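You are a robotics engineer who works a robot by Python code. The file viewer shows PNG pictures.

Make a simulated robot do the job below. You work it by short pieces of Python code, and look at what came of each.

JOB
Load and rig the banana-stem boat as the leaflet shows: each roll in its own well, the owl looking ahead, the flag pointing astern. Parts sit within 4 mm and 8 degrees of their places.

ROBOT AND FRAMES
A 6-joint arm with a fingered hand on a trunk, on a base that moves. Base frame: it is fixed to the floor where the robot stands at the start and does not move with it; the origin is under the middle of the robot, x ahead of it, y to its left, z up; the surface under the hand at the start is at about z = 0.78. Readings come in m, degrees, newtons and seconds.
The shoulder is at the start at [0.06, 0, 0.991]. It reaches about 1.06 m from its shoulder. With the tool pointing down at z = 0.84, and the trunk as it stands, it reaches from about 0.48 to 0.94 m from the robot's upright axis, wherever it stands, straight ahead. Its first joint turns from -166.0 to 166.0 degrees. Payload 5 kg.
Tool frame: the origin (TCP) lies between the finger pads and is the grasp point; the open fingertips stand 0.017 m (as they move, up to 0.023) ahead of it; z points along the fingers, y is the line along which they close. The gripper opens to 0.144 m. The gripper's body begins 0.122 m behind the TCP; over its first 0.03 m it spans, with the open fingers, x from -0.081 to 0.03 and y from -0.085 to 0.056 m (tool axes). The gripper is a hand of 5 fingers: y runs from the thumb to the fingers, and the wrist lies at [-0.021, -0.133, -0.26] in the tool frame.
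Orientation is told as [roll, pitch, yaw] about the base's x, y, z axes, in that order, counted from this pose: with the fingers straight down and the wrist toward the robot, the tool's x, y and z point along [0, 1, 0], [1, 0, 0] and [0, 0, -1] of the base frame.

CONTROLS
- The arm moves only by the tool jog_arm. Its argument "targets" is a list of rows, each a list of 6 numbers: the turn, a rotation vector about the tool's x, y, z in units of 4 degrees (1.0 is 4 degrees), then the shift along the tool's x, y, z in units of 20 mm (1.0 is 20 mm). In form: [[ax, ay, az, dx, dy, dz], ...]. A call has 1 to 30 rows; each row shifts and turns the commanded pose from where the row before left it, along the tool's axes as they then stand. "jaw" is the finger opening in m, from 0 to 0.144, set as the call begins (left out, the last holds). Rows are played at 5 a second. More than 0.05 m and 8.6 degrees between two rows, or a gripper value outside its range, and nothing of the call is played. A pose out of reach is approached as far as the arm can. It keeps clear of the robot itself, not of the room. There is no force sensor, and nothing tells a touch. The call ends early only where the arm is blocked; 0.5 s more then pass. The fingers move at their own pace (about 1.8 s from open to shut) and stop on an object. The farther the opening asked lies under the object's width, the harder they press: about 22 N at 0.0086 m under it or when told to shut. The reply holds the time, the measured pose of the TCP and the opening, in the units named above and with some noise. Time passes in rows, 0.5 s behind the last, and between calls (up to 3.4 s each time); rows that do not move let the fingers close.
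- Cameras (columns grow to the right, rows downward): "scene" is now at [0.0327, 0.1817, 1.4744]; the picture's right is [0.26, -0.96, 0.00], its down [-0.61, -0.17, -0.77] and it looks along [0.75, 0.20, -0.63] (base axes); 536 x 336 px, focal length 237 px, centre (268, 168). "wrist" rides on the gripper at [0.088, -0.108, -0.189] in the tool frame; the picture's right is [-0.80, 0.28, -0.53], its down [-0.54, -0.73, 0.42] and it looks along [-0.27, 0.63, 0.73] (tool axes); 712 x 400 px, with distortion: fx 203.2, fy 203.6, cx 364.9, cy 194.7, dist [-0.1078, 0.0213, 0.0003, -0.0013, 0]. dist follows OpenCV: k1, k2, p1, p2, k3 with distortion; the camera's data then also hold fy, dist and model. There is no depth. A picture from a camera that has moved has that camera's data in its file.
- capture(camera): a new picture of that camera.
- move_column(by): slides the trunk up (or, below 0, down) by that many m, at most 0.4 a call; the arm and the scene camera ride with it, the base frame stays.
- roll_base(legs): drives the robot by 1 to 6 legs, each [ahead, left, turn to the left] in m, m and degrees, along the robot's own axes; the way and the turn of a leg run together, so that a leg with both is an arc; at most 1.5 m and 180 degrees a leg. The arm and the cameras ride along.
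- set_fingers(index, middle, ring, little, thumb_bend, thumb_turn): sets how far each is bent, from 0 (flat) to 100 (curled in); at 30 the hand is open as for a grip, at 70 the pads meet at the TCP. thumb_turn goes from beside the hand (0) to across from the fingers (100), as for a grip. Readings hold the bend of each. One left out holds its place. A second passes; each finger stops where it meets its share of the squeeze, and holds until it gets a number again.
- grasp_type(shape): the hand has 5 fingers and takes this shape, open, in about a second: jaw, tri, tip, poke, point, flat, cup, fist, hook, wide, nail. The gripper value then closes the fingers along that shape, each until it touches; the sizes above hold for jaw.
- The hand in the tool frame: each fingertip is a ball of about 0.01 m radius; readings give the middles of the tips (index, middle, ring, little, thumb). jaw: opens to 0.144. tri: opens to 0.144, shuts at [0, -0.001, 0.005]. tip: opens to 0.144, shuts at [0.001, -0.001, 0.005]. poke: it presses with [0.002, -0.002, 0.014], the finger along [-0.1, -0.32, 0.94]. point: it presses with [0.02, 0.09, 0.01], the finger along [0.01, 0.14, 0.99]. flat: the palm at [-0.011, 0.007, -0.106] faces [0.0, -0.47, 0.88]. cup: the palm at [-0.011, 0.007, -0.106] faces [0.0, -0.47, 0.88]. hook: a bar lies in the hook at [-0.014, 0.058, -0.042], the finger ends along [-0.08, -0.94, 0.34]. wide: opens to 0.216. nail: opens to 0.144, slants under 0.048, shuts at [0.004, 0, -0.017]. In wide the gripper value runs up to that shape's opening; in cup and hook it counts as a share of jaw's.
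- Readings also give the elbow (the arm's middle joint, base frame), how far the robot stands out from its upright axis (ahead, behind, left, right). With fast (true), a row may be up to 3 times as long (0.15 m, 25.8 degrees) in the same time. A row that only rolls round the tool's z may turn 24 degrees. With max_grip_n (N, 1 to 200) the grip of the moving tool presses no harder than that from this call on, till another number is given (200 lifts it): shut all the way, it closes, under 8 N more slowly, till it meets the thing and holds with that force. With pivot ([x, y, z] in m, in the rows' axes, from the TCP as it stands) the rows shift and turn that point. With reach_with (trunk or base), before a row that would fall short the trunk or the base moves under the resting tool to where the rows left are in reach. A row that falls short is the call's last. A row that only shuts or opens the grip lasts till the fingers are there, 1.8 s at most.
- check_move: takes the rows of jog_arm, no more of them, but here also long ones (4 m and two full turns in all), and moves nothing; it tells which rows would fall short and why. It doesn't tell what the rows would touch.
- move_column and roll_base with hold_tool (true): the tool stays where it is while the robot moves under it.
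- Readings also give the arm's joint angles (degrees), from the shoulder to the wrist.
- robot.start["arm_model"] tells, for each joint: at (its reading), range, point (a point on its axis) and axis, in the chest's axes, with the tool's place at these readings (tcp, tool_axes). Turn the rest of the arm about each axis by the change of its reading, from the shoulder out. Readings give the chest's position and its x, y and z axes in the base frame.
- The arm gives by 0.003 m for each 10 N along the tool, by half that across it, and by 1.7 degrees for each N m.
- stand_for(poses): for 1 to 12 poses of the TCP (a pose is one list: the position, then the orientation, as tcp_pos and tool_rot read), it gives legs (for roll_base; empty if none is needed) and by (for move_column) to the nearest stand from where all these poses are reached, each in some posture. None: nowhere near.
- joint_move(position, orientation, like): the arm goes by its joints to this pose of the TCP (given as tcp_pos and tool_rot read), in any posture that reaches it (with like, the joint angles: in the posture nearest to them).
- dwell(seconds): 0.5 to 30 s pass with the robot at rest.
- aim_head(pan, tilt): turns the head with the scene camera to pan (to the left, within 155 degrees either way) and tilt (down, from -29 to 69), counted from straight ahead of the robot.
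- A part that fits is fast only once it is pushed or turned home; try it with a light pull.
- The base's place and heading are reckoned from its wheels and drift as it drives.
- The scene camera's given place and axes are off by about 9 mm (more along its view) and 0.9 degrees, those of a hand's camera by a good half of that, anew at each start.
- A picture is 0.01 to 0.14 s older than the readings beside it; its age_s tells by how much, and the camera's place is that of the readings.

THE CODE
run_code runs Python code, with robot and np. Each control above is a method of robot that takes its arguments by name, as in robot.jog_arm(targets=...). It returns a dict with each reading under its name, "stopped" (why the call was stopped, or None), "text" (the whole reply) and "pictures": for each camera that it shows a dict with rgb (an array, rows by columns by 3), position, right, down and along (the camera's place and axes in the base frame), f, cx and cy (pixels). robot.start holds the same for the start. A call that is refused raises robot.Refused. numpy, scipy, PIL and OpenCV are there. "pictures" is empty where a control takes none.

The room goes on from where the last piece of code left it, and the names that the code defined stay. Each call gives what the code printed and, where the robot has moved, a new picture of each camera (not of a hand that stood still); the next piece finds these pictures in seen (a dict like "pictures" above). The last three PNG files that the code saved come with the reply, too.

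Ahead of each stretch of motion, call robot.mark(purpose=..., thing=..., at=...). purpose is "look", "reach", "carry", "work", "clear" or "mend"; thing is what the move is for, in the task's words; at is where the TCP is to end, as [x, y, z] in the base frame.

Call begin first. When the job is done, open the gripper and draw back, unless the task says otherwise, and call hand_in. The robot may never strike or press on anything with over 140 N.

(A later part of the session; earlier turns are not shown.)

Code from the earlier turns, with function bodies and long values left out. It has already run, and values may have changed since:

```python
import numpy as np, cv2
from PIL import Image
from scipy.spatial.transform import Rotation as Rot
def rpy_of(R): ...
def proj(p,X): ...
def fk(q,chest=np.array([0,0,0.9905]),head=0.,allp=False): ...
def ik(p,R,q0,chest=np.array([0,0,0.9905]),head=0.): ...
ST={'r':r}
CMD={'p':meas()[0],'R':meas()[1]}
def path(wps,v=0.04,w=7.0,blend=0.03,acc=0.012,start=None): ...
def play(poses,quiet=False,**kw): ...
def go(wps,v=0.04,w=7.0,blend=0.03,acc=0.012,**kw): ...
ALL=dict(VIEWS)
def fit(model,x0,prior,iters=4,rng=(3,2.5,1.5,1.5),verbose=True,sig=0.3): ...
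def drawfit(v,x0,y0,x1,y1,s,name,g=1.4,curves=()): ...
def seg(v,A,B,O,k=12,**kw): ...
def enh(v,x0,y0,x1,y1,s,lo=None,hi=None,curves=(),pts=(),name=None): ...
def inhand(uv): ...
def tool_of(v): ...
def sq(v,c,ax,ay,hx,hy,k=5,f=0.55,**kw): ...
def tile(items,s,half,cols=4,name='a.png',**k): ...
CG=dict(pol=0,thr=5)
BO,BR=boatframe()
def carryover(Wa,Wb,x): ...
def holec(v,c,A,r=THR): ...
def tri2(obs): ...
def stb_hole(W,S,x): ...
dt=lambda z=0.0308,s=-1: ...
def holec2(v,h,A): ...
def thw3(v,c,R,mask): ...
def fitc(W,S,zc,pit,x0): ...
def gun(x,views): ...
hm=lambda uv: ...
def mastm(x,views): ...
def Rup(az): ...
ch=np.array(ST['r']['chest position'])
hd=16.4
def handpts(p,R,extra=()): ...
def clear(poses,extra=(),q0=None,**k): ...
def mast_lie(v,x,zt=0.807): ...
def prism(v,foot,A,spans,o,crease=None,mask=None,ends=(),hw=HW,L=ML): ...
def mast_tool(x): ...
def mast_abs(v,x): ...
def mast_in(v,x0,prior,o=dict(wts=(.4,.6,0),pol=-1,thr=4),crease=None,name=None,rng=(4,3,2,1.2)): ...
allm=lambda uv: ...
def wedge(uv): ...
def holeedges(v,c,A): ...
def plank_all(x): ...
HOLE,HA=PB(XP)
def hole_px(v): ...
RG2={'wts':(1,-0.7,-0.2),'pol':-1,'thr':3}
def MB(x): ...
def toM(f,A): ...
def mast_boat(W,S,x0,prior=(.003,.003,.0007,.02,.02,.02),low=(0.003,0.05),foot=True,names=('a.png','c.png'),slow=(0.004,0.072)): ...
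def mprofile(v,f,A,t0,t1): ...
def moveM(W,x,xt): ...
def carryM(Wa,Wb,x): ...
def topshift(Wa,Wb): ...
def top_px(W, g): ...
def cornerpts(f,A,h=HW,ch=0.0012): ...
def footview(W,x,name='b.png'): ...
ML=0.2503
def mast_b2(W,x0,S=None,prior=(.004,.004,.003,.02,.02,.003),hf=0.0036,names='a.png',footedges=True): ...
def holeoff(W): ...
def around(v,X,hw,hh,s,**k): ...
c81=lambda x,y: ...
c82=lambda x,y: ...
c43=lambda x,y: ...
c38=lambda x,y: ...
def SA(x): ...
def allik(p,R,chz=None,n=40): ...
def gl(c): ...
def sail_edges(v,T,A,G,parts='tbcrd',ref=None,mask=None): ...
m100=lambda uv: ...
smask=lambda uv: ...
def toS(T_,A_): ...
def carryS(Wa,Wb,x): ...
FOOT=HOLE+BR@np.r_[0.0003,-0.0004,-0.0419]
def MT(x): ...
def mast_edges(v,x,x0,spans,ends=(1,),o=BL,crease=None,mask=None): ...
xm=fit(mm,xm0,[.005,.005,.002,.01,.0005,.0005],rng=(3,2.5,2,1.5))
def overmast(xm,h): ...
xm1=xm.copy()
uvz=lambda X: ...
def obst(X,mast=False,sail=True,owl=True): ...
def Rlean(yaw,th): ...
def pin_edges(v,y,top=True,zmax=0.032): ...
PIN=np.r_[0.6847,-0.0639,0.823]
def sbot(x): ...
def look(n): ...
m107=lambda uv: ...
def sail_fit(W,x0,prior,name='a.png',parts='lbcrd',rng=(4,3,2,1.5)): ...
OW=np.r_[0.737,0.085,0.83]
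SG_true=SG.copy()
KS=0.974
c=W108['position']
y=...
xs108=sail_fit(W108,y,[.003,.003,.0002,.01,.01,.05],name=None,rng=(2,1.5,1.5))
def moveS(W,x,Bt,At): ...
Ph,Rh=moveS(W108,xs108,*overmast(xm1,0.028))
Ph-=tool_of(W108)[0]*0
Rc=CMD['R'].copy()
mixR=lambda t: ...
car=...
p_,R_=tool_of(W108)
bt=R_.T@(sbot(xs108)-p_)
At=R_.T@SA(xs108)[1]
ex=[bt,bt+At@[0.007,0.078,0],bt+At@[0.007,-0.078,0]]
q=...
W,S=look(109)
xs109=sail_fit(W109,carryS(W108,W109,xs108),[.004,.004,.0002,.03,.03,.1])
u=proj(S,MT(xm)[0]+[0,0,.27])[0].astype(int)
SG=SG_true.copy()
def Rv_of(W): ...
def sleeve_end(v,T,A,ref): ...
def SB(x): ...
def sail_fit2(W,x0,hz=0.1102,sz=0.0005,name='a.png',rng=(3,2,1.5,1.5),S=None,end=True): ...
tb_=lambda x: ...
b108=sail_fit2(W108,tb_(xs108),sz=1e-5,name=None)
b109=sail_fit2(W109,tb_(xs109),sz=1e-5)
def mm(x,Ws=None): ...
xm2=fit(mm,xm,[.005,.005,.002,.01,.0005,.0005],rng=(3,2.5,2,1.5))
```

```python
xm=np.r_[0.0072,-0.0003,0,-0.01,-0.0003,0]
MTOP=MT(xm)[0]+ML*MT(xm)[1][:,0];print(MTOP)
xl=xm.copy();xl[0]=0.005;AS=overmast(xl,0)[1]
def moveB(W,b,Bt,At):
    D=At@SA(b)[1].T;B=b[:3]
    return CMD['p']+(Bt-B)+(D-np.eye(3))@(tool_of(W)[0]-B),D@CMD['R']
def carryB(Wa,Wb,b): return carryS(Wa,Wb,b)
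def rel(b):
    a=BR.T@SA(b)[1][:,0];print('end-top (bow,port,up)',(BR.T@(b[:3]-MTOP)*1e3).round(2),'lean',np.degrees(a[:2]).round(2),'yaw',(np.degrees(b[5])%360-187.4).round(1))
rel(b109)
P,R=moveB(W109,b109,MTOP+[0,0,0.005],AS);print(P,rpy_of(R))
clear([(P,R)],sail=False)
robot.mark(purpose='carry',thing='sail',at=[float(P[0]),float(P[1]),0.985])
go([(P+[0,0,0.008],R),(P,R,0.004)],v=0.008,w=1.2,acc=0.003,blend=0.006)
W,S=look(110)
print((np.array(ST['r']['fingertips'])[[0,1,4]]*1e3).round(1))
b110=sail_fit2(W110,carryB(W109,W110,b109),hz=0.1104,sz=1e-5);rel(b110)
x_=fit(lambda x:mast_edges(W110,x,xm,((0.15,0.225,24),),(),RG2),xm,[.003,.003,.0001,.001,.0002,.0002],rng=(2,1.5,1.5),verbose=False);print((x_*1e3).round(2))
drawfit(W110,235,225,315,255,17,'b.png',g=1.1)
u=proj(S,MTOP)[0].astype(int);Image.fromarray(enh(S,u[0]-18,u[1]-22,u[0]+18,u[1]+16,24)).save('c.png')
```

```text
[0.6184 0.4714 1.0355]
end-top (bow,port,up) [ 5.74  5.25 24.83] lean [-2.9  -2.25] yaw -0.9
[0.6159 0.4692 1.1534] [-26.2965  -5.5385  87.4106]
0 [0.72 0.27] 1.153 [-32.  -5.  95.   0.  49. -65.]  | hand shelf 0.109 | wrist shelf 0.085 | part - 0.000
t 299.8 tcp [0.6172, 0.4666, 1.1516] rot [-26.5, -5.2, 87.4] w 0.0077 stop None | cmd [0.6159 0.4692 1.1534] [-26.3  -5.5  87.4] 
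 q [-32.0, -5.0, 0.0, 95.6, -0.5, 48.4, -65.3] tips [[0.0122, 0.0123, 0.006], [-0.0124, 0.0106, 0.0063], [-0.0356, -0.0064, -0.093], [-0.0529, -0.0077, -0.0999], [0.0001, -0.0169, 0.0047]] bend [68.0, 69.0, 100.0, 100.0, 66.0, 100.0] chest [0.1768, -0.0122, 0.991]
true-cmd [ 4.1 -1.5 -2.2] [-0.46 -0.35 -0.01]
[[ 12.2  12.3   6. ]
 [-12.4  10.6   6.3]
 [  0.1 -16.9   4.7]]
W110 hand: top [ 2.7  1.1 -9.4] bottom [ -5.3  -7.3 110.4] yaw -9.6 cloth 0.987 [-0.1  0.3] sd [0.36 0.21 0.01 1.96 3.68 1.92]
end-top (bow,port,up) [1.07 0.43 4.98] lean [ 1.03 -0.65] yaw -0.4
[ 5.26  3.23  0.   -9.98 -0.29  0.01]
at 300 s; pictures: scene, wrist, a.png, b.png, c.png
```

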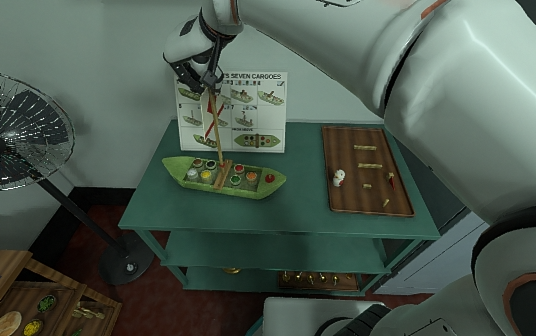

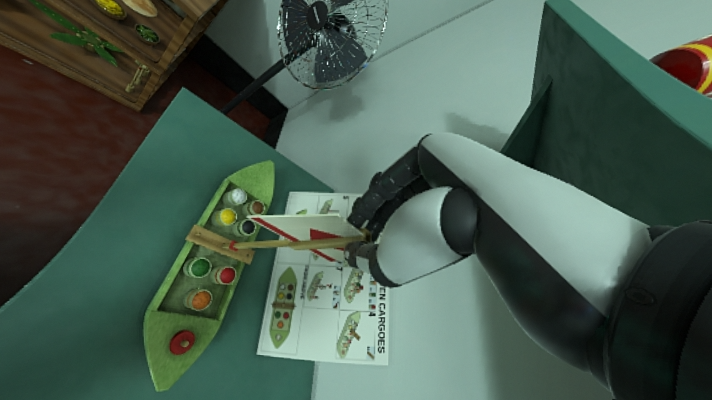

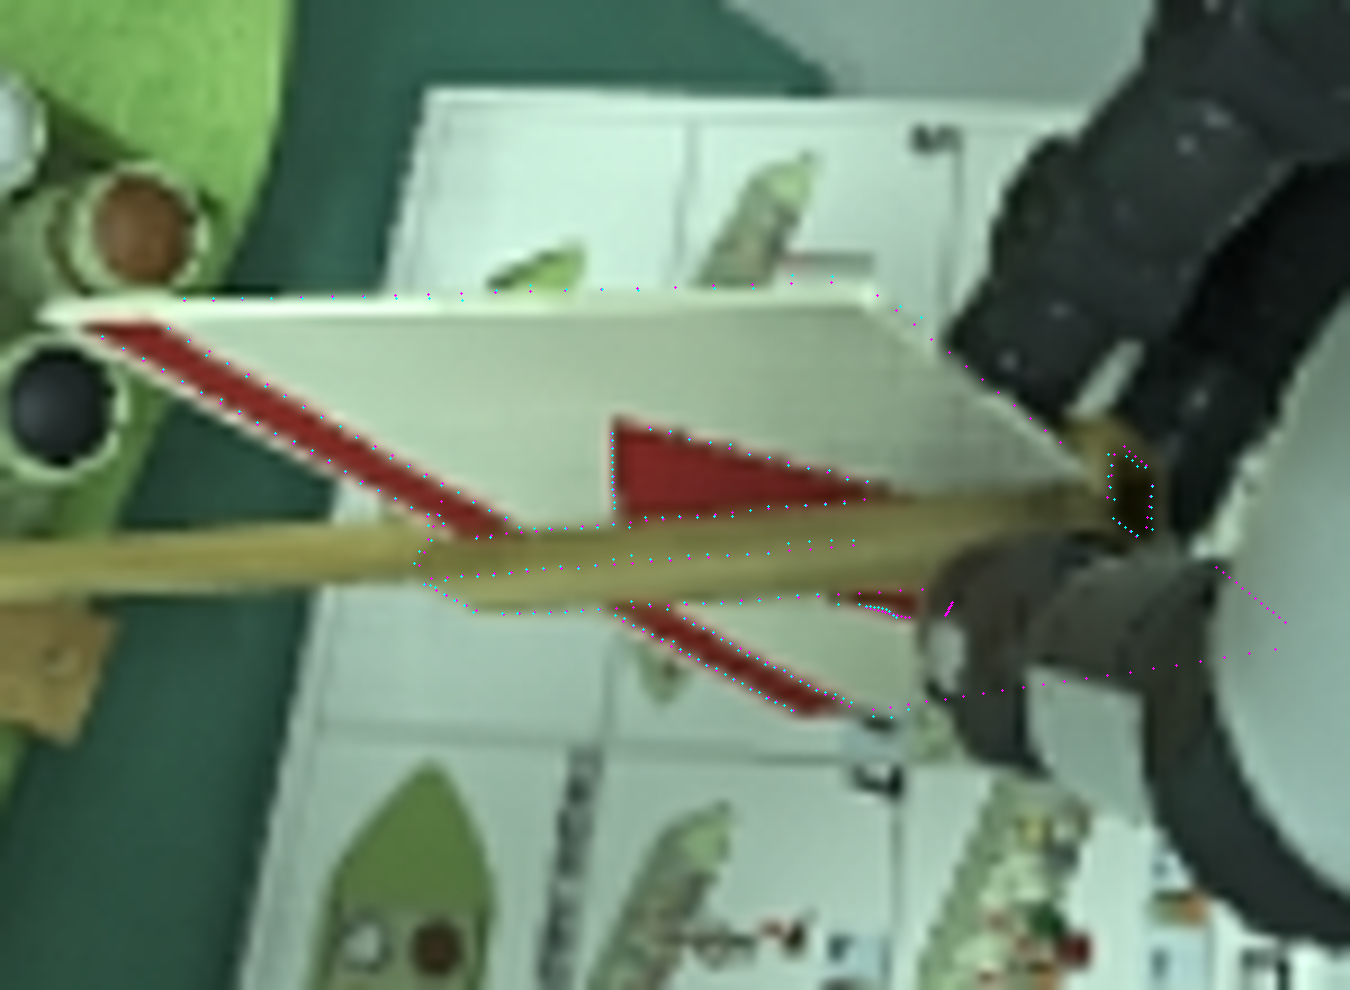

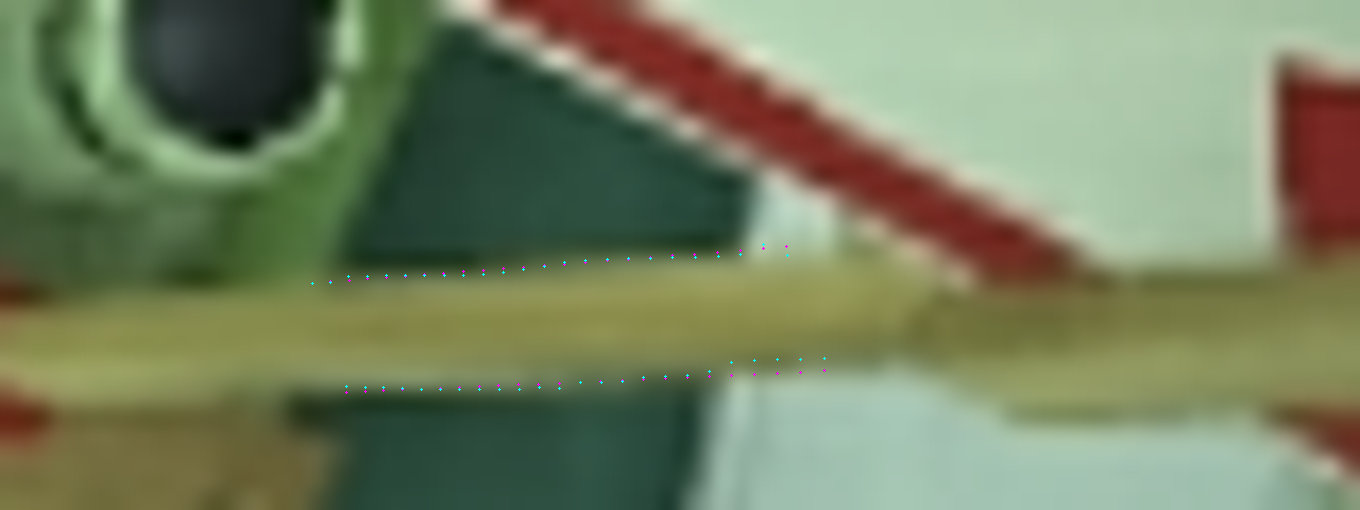

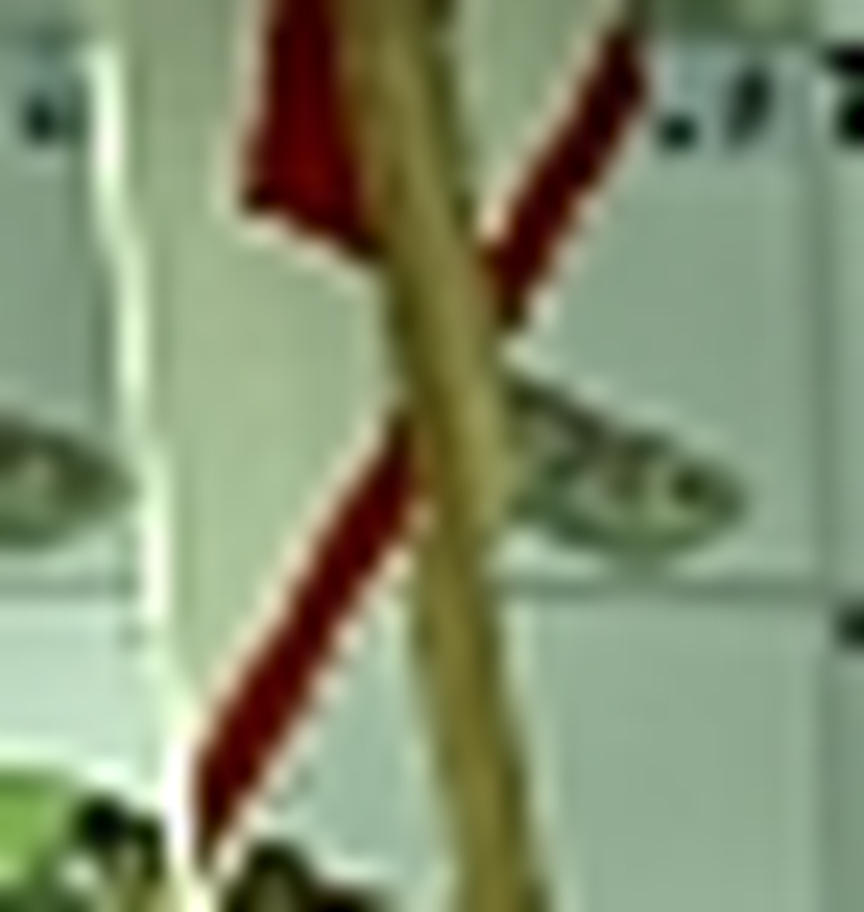

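```python
P=CMD['p']+BR@np.r_[-0.0011,-0.0004,0]+[0,0,-0.0028];R=CMD['R']
go([(P,R)],v=0.0015)
W,S=look(111)
print((np.array(ST['r']['fingertips'])[[0,1,4]]*1e3).round(1))
b111=sail_fit2(W111,carryB(W110,W111,b110),hz=0.1104,sz=1e-5,name=None);rel(b111)
def mperp(W,spans=((0.15,0.21,24),)):
    w=BR.T@(W['position']-MTOP);w[2]=0;w/=np.linalg.norm(w);t=np.r_[-w[1],w[0]]
    y=fit(lambda y:mast_edges(W,xm+np.r_[y[0]*t,0,0,0,0],xm,spans,(),RG2),[0.],[.003],rng=(2,1.5,1.5),verbose=False);print('mast seen off its model by',(y[0]*t*1e3).round(2))
mperp(W111)
drawfit(W111,235,225,315,255,17,'b.png',g=1.1)
```

```text
t 300.7 tcp [0.6174, 0.4682, 1.1484] rot [-26.5, -5.2, 87.4] w 0.0077 stop None | cmd [0.6154 0.4703 1.1506] [-26.3  -5.5  87.4] 
 q [-32.1, -4.8, 0.0, 95.8, -0.3, 48.0, -65.2] tips [[0.0122, 0.0123, 0.006], [-0.0124, 0.0106, 0.0063], [-0.0356, -0.0064, -0.093], [-0.0529, -0.0077, -0.0999], [0.0001, -0.0169, 0.0047]] bend [68.0, 69.0, 100.0, 100.0, 66.0, 100.0] chest [0.1769, -0.0122, 0.991]
true-cmd [ 4.9 -1.5 -2.4] [-0.5  -0.27 -0.01]
[[ 12.2  12.3   6. ]
 [-12.4  10.6   6.3]
 [  0.1 -16.9   4.7]]
W111 hand: top [ 2.3  1.2 -9.5] bottom [ -4.4  -7.6 110.4] yaw -9.8 cloth 0.988 [-0.6  0.2] sd [0.35 0.21 0.01 1.96 3.49 1.89]
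end-top (bow,port,up) [ 0.35 -0.27  1.96] lean [0.87 0.03] yaw -0.2
mast seen off its model by [-0.28 -0.14]
at 301 s; pictures: scene, wrist, b.png
```

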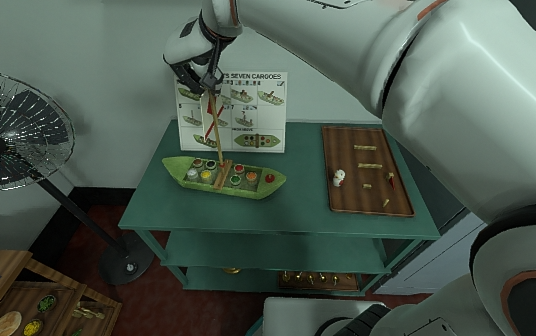

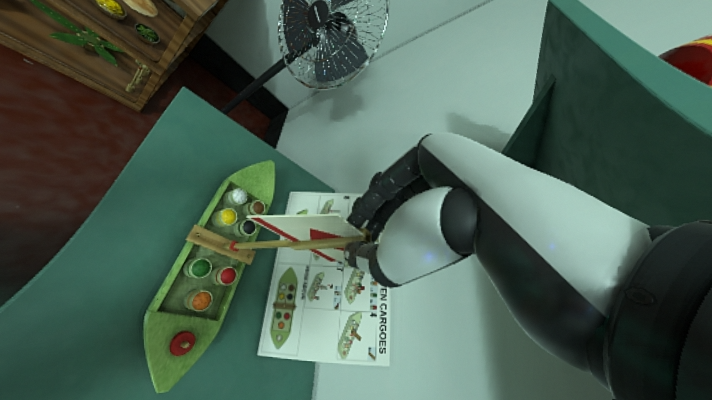

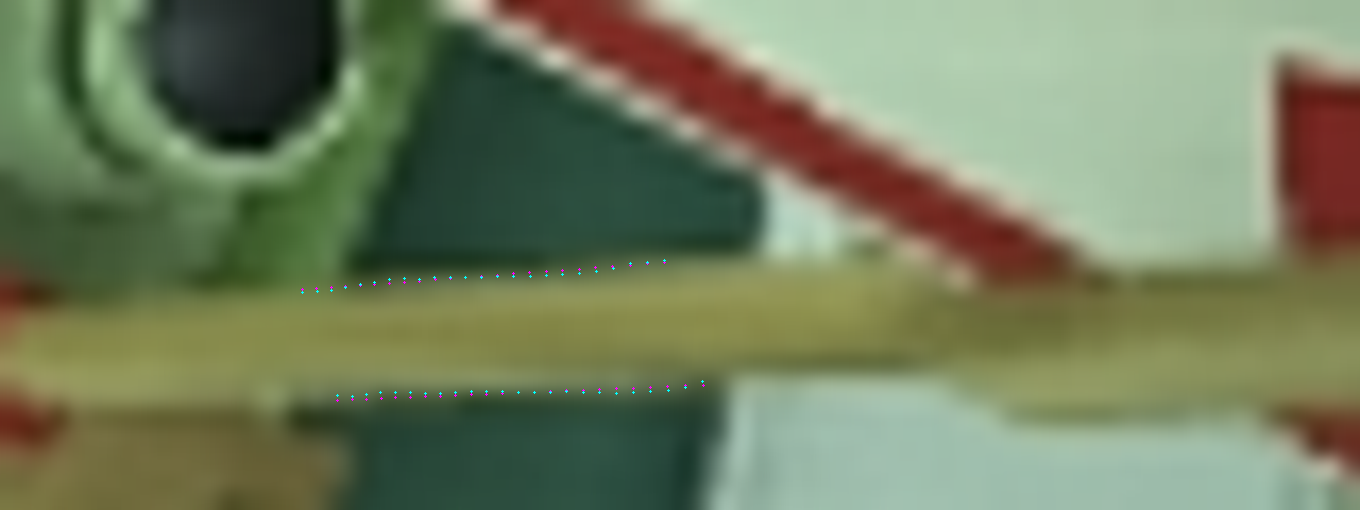

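```python
P=CMD['p']+BR@np.r_[-0.0006,-0.0002,0]+[0,0,-0.0008];R=CMD['R']
play([(P,R),(P-[0,0,.0012],R),(P-[0,0,.0027],R),(P-[0,0,.0047],R),(P-[0,0,.0072],R)])
W,S=look(112)
print((np.array(ST['r']['fingertips'])[[0,1,4]]*1e3).round(1))
b112=sail_fit2(W112,carryB(W111,W112,b111),hz=0.1104,sz=0.01,name='a.png');rel(b112)
mperp(W112)
```

```text
t 302.0 tcp [0.6162, 0.4688, 1.1423] rot [-26.5, -5.2, 87.4] w 0.0077 stop None | cmd [0.6151 0.4709 1.1426] [-26.3  -5.5  87.4] 
 q [-32.3, -4.9, 0.0, 96.9, 0.1, 46.8, -64.9] tips [[0.0122, 0.0123, 0.006], [-0.0124, 0.0106, 0.0063], [-0.0356, -0.0064, -0.093], [-0.0529, -0.0077, -0.0999], [0.0001, -0.0169, 0.0047]] bend [68.0, 69.0, 100.0, 100.0, 66.0, 100.0] chest [0.1769, -0.0121, 0.991]
true-cmd [ 4.6 -0.9 -1.5] [-0.49 -0.28 -0.02]
[[ 12.2  12.3   6. ]
 [-12.4  10.6   6.3]
 [  0.1 -16.9   4.7]]
W112 hand: top [  3.1   0.6 -10. ] bottom [ -4.3  -7.7 109.9] yaw -9.7 cloth 0.984 [-0.4  0.1] sd [0.81 0.44 0.97 4.33 6.41 2.94]
end-top (bow,port,up) [-0.78 -0.78 -4.62] lean [ 1.08 -0.31] yaw -0.3
mast seen off its model by [-1.11 -0.55]
at 302 s; pictures: scene, wrist, a.png
```

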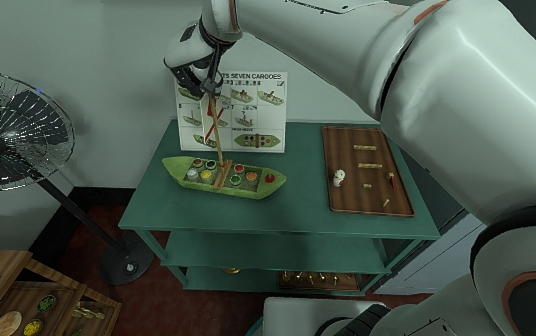

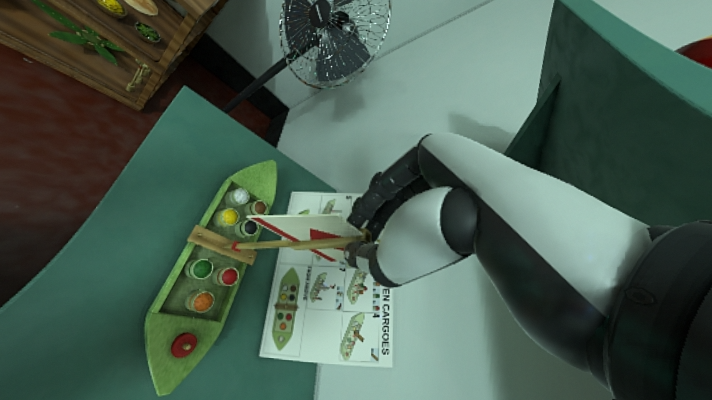

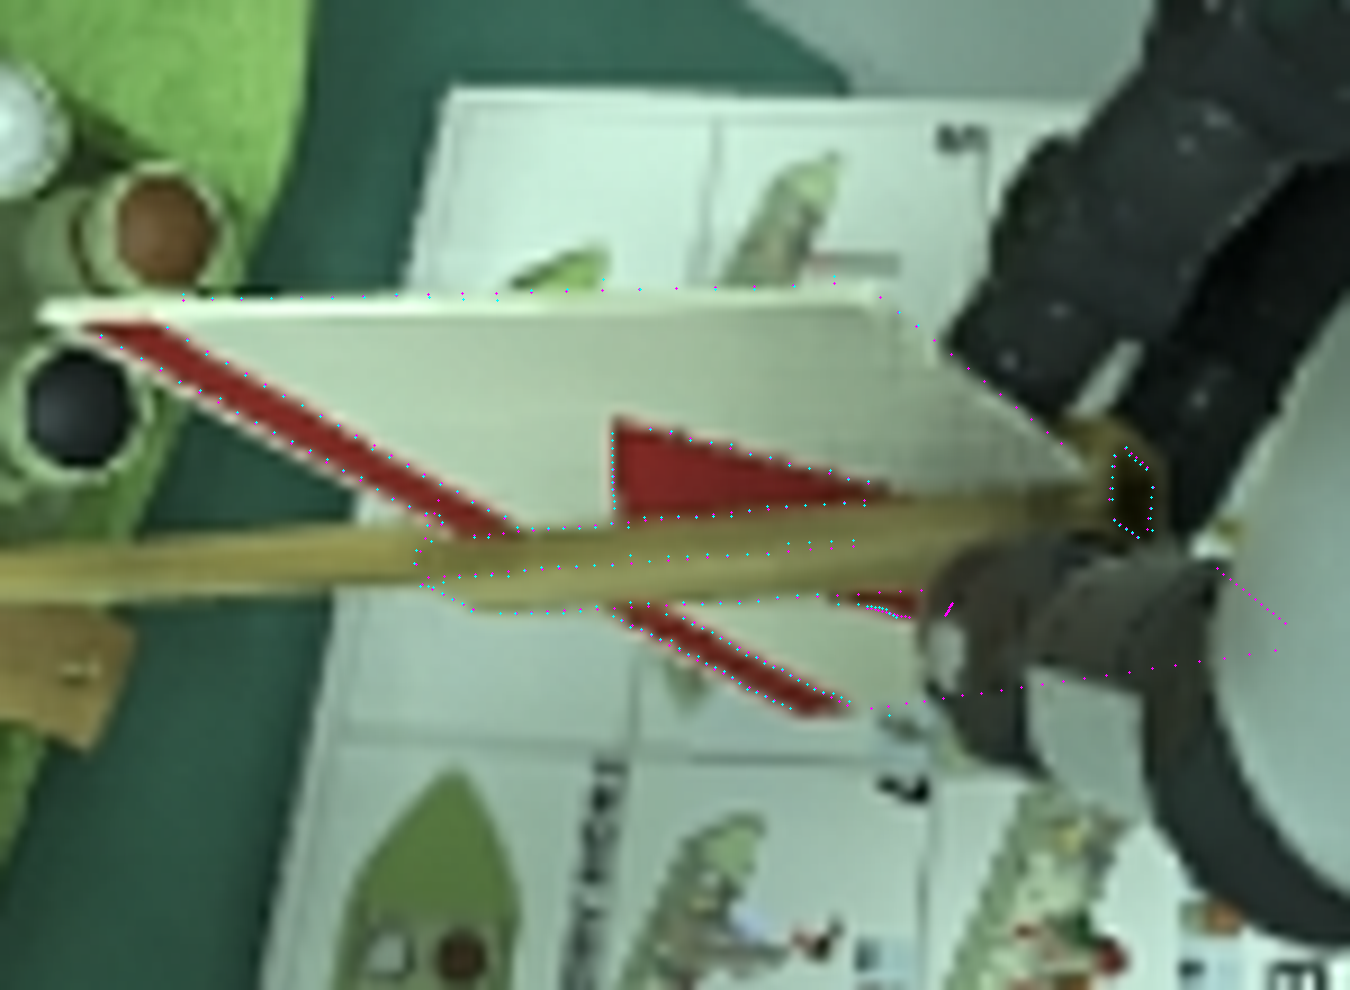

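```python
AV=overmast(np.r_[0,0,0,-0.005,0,0],0)[1];AV=np.c_[[0,0,1.],-BR[:,1]*[1,1,0]/np.linalg.norm(BR[:2,1]),[0,0,0]];AV[:,2]=np.cross(AV[:,0],AV[:,1]);print(BR[:,2])
b=b112.copy();b[:3]=(b112[:3]+carryB(W110,W112,b110)[:3])/2
ZC=FOOT[2]+0.0888;print(ZC)
P1,R1=moveB(W112,b,np.r_[FOOT[:2]+0.001*BR[:2,0],b[2]-0.03],AV)
P2,R2=moveB(W112,b,np.r_[FOOT[:2],ZC+0.012],AV)
dn=path([(P1,R1,0.007),(P2,R2,0.016)],v=0.016,w=3,acc=0.003,blend=0.01);print(len(dn));clear(dn[-1:],sail=False)
robot.mark(purpose='carry',thing='sail',at=(P2-[0,0,0.012]).round(4).tolist())
play(dn)
W,S=look(113)
print((np.array(ST['r']['fingertips'])[[0,1,4]]*1e3).round(1))
b113=sail_fit2(W113,carryB(W112,W113,b112),hz=0.1104,sz=0.01,name='a.png');rel(b113);print('over collar',(BR.T@(b113[:3]-np.r_[FOOT[:2],ZC])*1e3).round(2))
Image.fromarray(enh(W,250,170,440,300,7)).save('b.png')
u=proj(S,HOLE)[0].astype(int);Image.fromarray(enh(S,u[0]-45,u[1]-75,u[0]+45,u[1]+25,10)).save('c.png')
```

```text
[0. 0. 1.]
0.8739924034173221
16
0 [0.73 0.28] 0.998 [-33.  -1. 112.  14.  25. -68.]  | hand boat 0.142 | wrist shelf 0.184 | part - 0.000
t 305.5 tcp [0.6163, 0.4767, 0.9969] rot [-26.3, -4.3, 88.0] w 0.0077 stop None | cmd [0.6152 0.4793 0.998 ] [-26.2  -4.4  87.7] 
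 q [-32.9, -0.9, 0.0, 112.6, 14.3, 25.4, -69.1] tips [[0.0122, 0.0123, 0.006], [-0.0124, 0.0106, 0.0063], [-0.0356, -0.0064, -0.093], [-0.0529, -0.0077, -0.0999], [0.0001, -0.0169, 0.0047]] bend [68.0, 69.0, 100.0, 100.0, 66.0, 100.0] chest [0.1769, -0.0121, 0.991]
true-cmd [ 3.9 -2.4 -1. ] [-0.04 -0.09  0.22]
[[ 12.2  12.3   6. ]
 [-12.4  10.6   6.3]
 [  0.1 -16.9   4.7]]
W113 hand: top [ 2.6  0.9 -9.5] bottom [ -5.   -7.5 110.4] yaw -9.7 cloth 0.992 [-0.2  0. ] sd [1.01 0.52 1.23 5.01 6.49 2.88]
end-top (bow,port,up) [  -6.68   -0.69 -149.27] lean [0.41 0.06] yaw 0.3
over collar [ 0.52 -0.99 12.23]
at 306 s; pictures: scene, wrist, a.png, b.png, c.png
```

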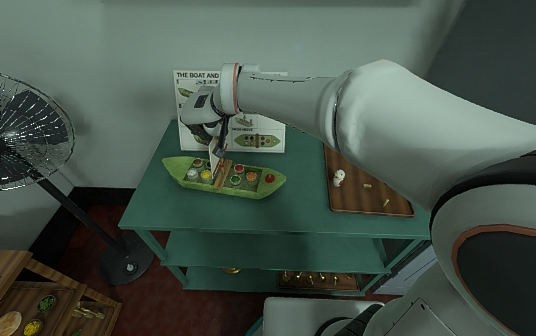

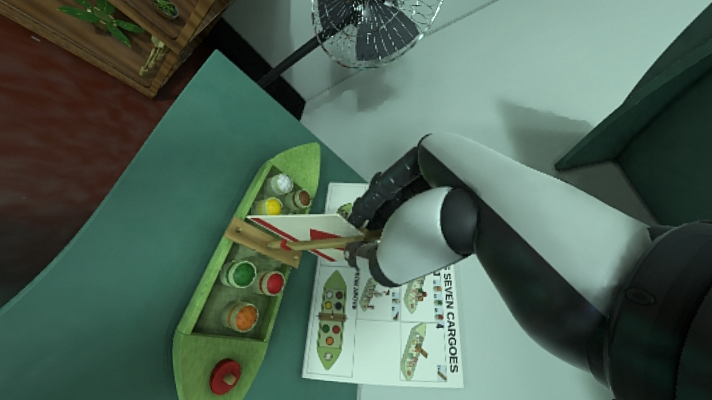

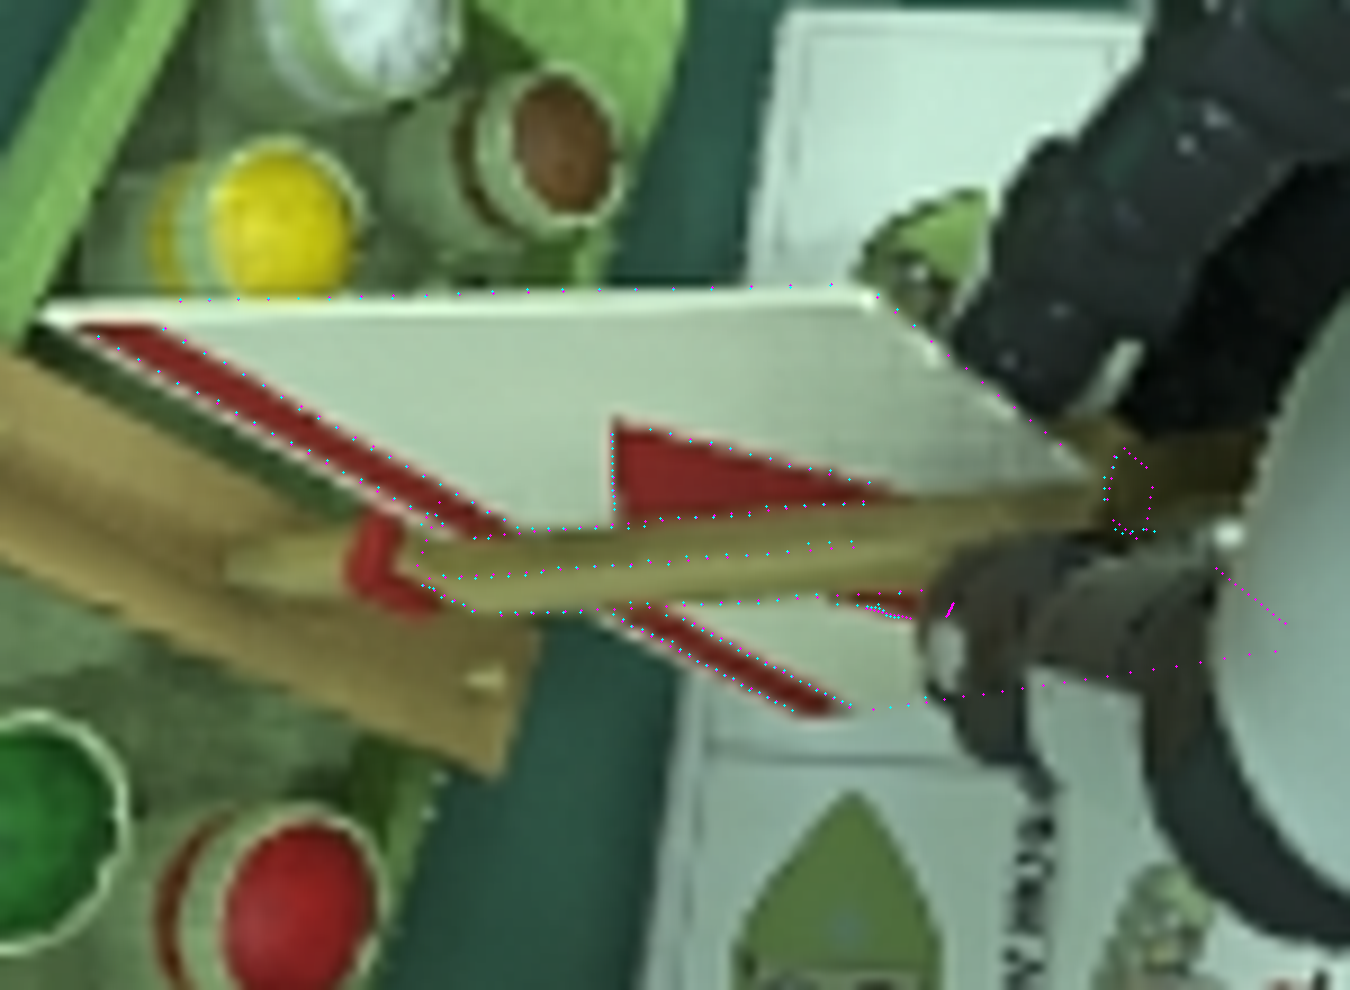

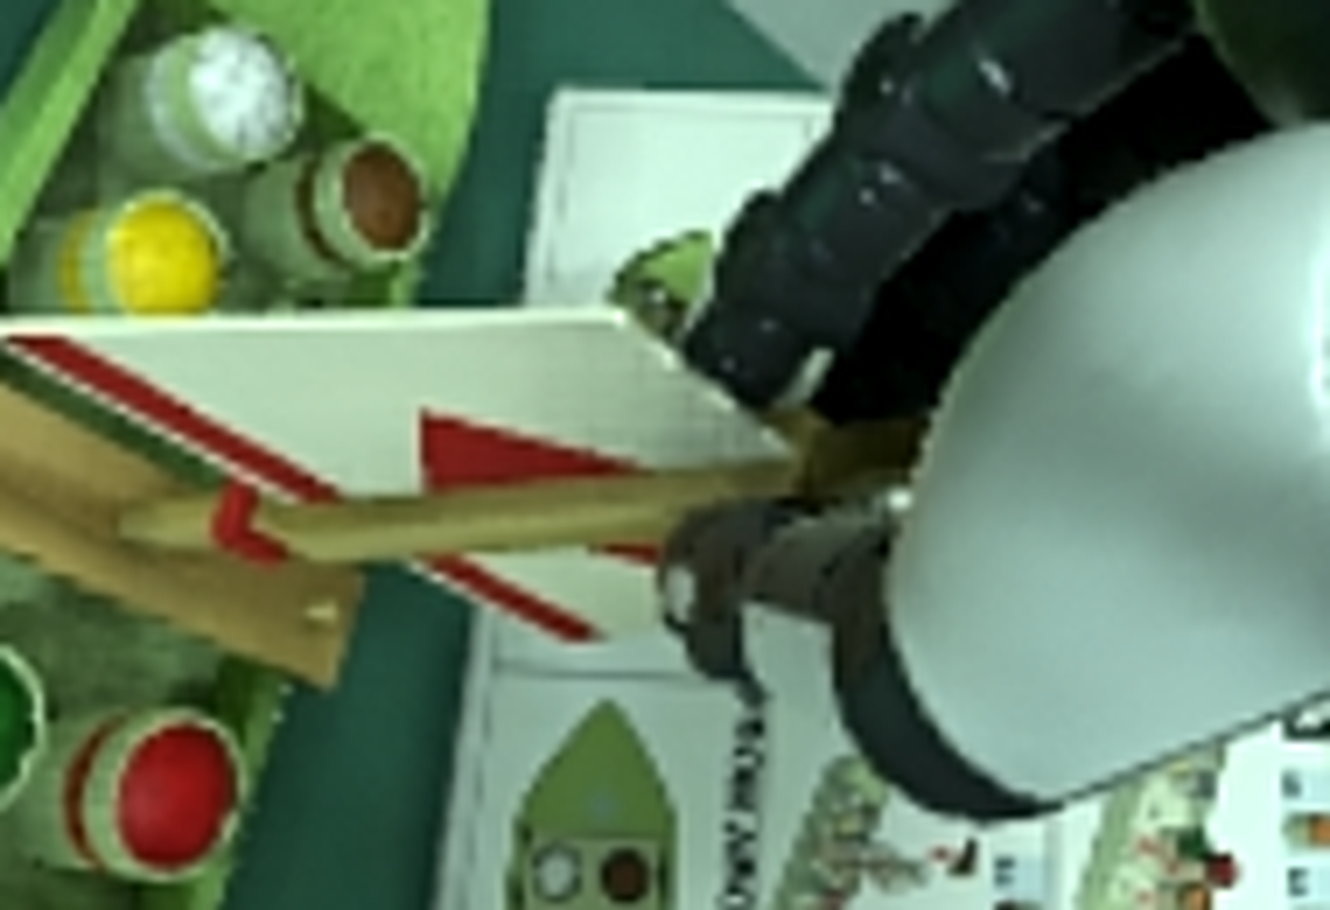

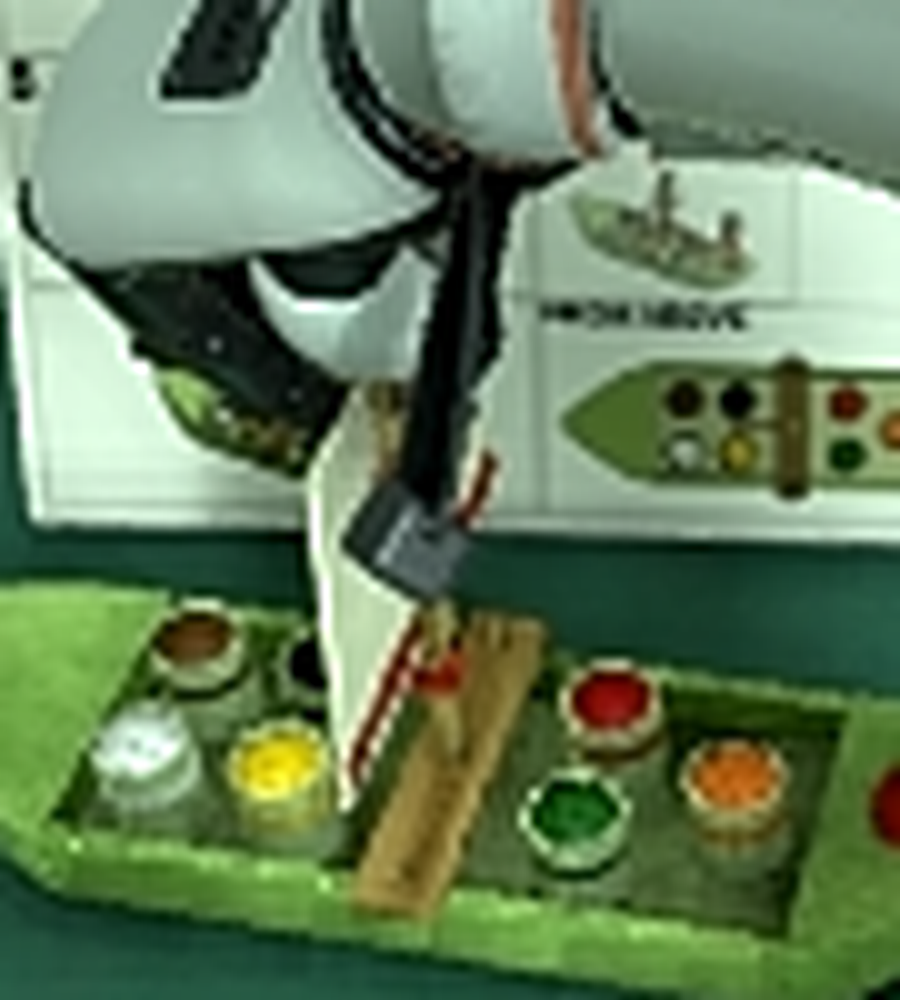

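```python
P=CMD['p']+BR@np.r_[-0.001,0.0006,0]+[0,0,-0.012];R=CMD['R']
robot.mark(purpose='carry',thing='sail',at=P.round(4).tolist())
go([(P,R)],v=0.004,acc=0.002)
W,S=look(114)
print((np.array(ST['r']['fingertips'])[[0,1,4]]*1e3).round(1))
b114=sail_fit2(W114,carryB(W113,W114,b113),hz=0.1104,sz=0.001,name='a.png',end=False);rel(b114);print('over collar',(BR.T@(b114[:3]-np.r_[FOOT[:2],ZC])*1e3).round(2))
p_,R_=tool_of(W);print('mast top in tool',(R_.T@(FOOT+[0,0,ML]-p_)*1e3).round(1))
Image.fromarray(enh(W,262,225,312,265,24)).save('b.png')
```

```text
t 306.7 tcp [0.6181, 0.4777, 0.9855] rot [-26.3, -4.4, 88.0] w 0.0078 stop None | cmd [0.6157 0.4804 0.986 ] [-26.2  -4.4  87.7] 
 q [-32.9, 0.0, 0.0, 113.5, 16.6, 23.5, -70.5] tips [[0.0122, 0.0123, 0.006], [-0.0124, 0.0106, 0.0063], [-0.0356, -0.0064, -0.093], [-0.0529, -0.0077, -0.0999], [0.0001, -0.0169, 0.0047]] bend [68.0, 69.0, 100.0, 100.0, 66.0, 100.0] chest [0.1768, -0.0122, 0.9911]
true-cmd [ 4.7 -2.  -1.7] [-0.01 -0.17  0.15]
[[ 12.2  12.3   6. ]
 [-12.4  10.6   6.3]
 [  0.1 -16.9   4.7]]
W114 hand: top [ 2.   1.1 -9.7] bottom [ -6.3  -6.6 110.1] yaw -9.6 cloth 0.993 [1.8 1.2] sd [1.11 0.67 0.79 4.55 6.99 3.05]
end-top (bow,port,up) [  -8.67    2.45 -161.72] lean [ 0.66 -0.44] yaw 0.1
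over collar [-1.47  2.15 -0.22]
mast top in tool [-20.3   4.  -46.9]
at 307 s; pictures: scene, wrist, a.png, b.png
```

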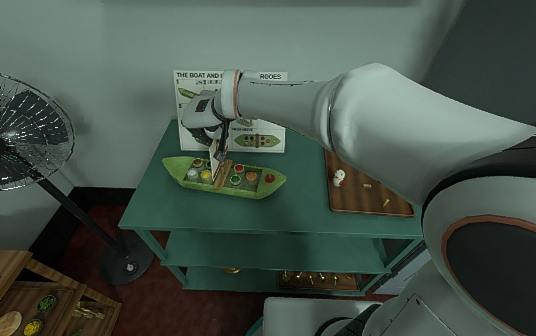

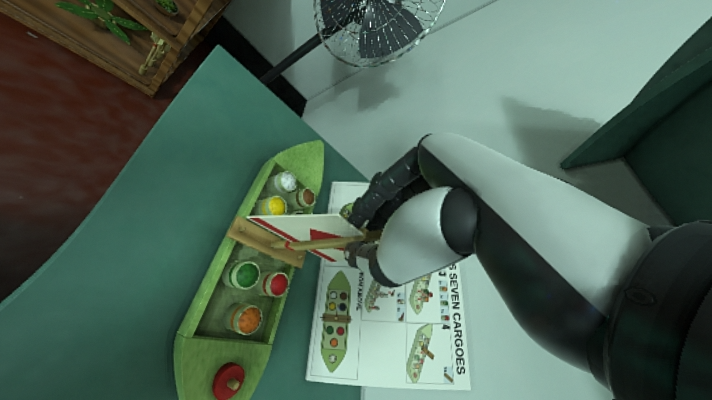

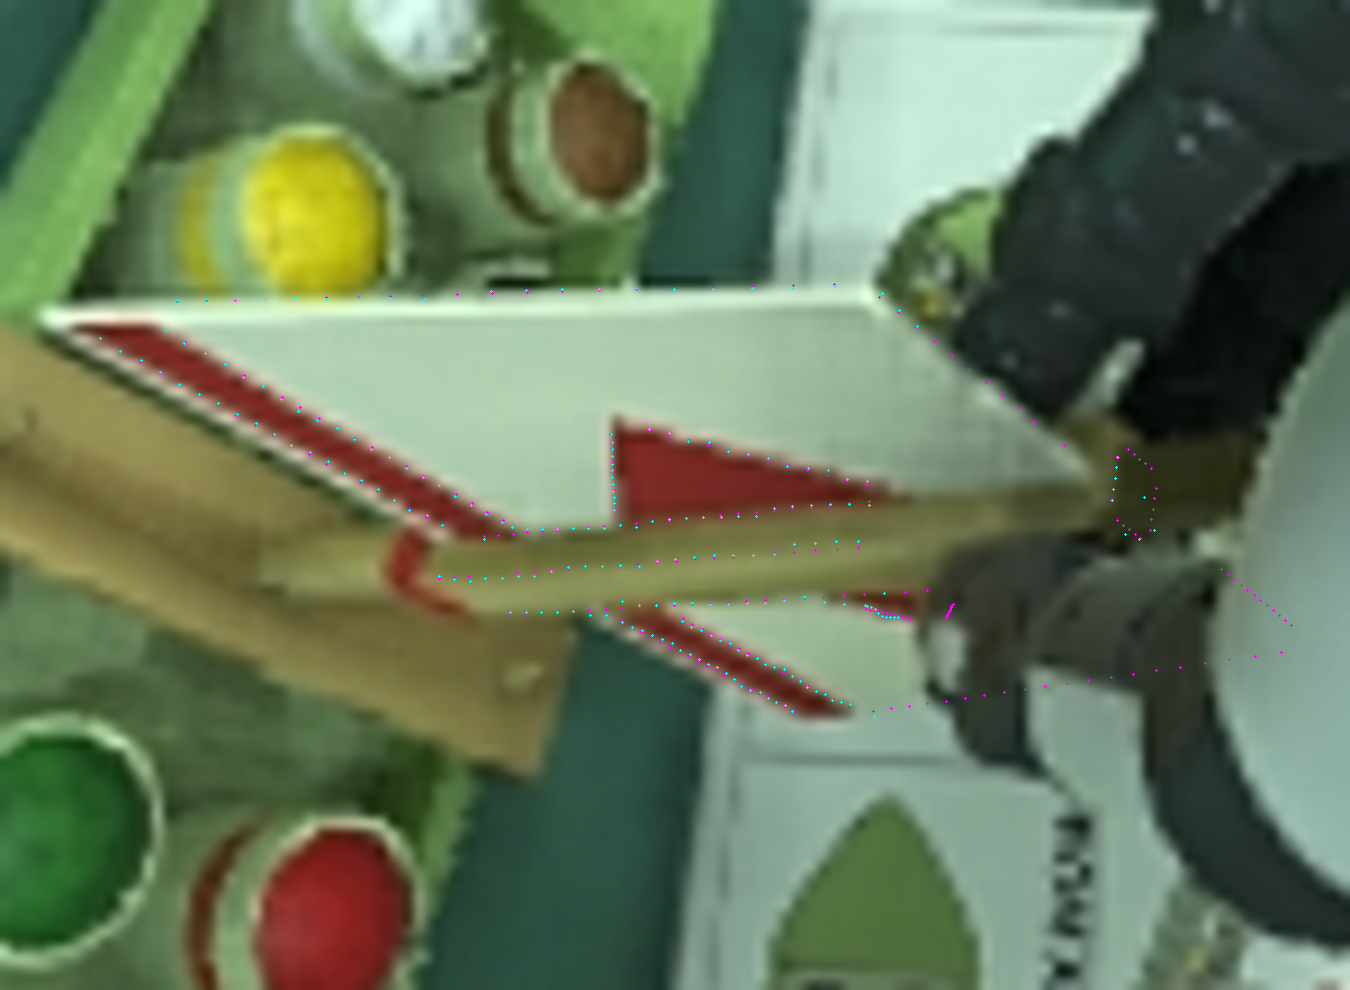

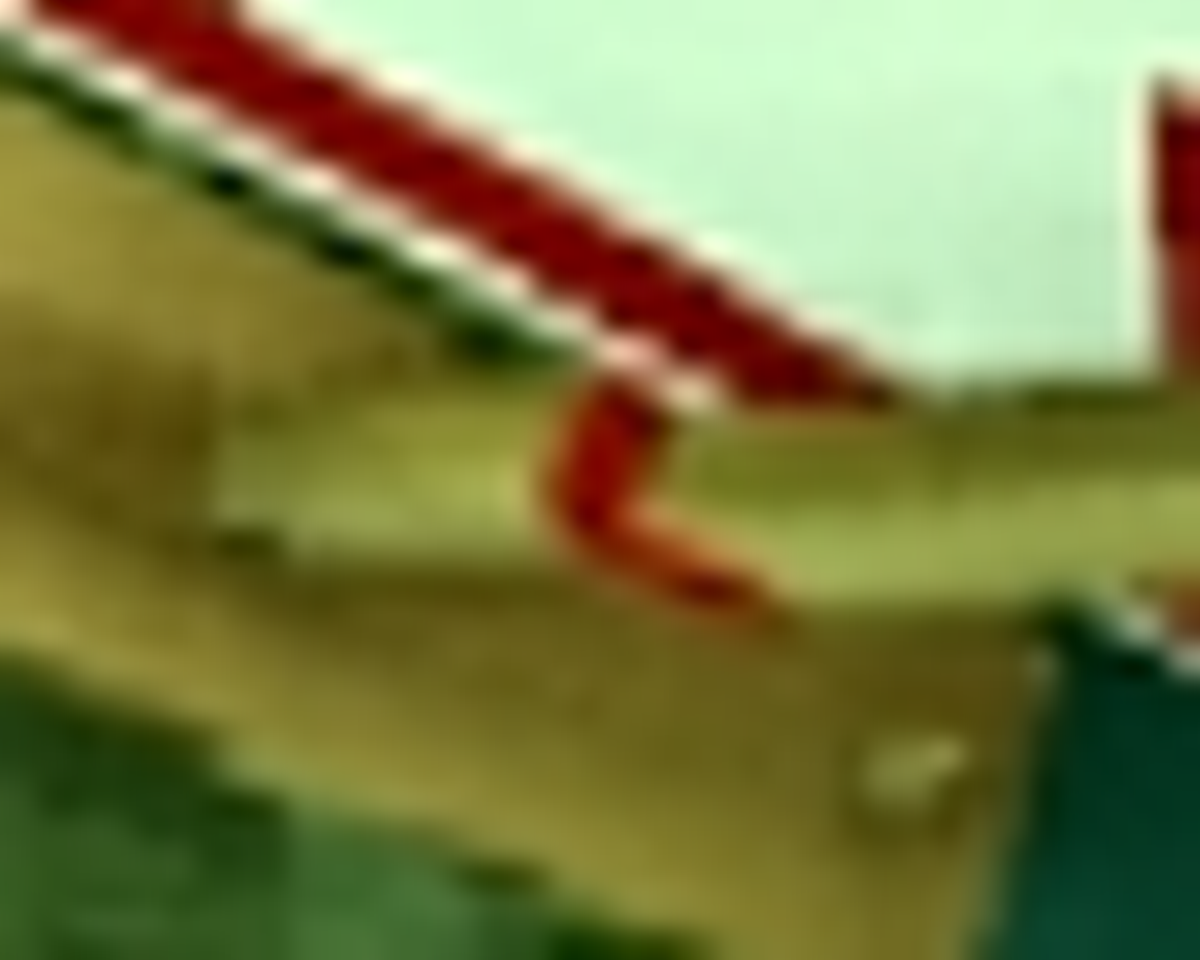

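```python
L_=[]
for k,v in ALL.items():
    if v.get('cam')!='wrist': continue
    u=proj(v,OW)[0];d=np.linalg.norm(v['position']-OW);dirn=(OW-v['position'])/d
    if 20<u[0]<692 and 20<u[1]<380 and dirn@v['along']>0.4 and d<0.3 and not inhand(u[None])[0]: L_.append((k,round(float(d),3),np.round(np.degrees([np.arctan2(-dirn[1],-dirn[0]),np.arcsin(-dirn[2])])).tolist(),'dv' in v))
print(L_)
PG=np.r_[0.6393,0.315,0.845];L2=[]
for k,v in ALL.items():
    if v.get('cam')!='wrist': continue
    u=proj(v,PG)[0];d=np.linalg.norm(v['position']-PG);dirn=(PG-v['position'])/d
    if 20<u[0]<692 and 20<u[1]<380 and dirn@v['along']>0.4 and d<0.3 and not inhand(u[None])[0]: L2.append((k,round(float(d),3),np.round(np.degrees([np.arctan2(-dirn[1],-dirn[0]),np.arcsin(-dirn[2])])).tolist(),'dv' in v))
print(L2)
```

```text
[('W43', 0.243, [-81.0, 53.0], True), ('W44', 0.217, [-80.0, 49.0], True), ('W45', 0.214, [-80.0, 48.0], True), ('W46', 0.214, [-81.0, 48.0], True), ('W47', 0.215, [-81.0, 49.0], True), ('W48', 0.226, [-81.0, 51.0], True), ('W49', 0.217, [-78.0, 47.0], True), ('W50', 0.213, [-79.0, 49.0], True), ('W51', 0.214, [-79.0, 49.0], True), ('W52', 0.213, [-79.0, 49.0], True), ('W53', 0.233, [-78.0, 53.0], True), ('W54', 0.212, [-74.0, 49.0], True), ('W55', 0.213, [-74.0, 50.0], True), ('W56', 0.213, [-55.0, 50.0], True), ('W57', 0.21, [-30.0, 51.0], True), ('W66', 0.181, [18.0, 84.0], True), ('W67', 0.163, [33.0, 77.0], False), ('W68', 0.157, [31.0, 75.0], False), ('W69', 0.206, [-22.0, 76.0], False), ('W81', 0.274, [-88.0, 44.0], True), ('W82', 0.258, [-88.0, 40.0], True), ('W83', 0.285, [-88.0, 46.0], True), ('W107', 0.269, [-176.0, 44.0], False), ('W108', 0.269, [-177.0, 44.0], False)]
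[('W35', 0.297, [139.0, 42.0], True), ('W36', 0.286, [140.0, 40.0], True)]
at 307 s; pictures: none, as the robot has not moved
```

```python
tile([(ALL[k],OW+[0,0,.003]) for k in ('W66','W67','W68','W69','W57','W45')],5,44,3,'a.png')
tile([(ALL[k],OW-[0,0,.005]) for k in ('W107','W82','W30','W35','W37','W80')],7,32,3,'b.png')
tile([(ALL[k],PG) for k in ('W35','W36','W101','W100','W105','W114','W113','W110')],7,24,4,'c.png')
```

```text
at 307 s; pictures: a.png, b.png, c.png
```

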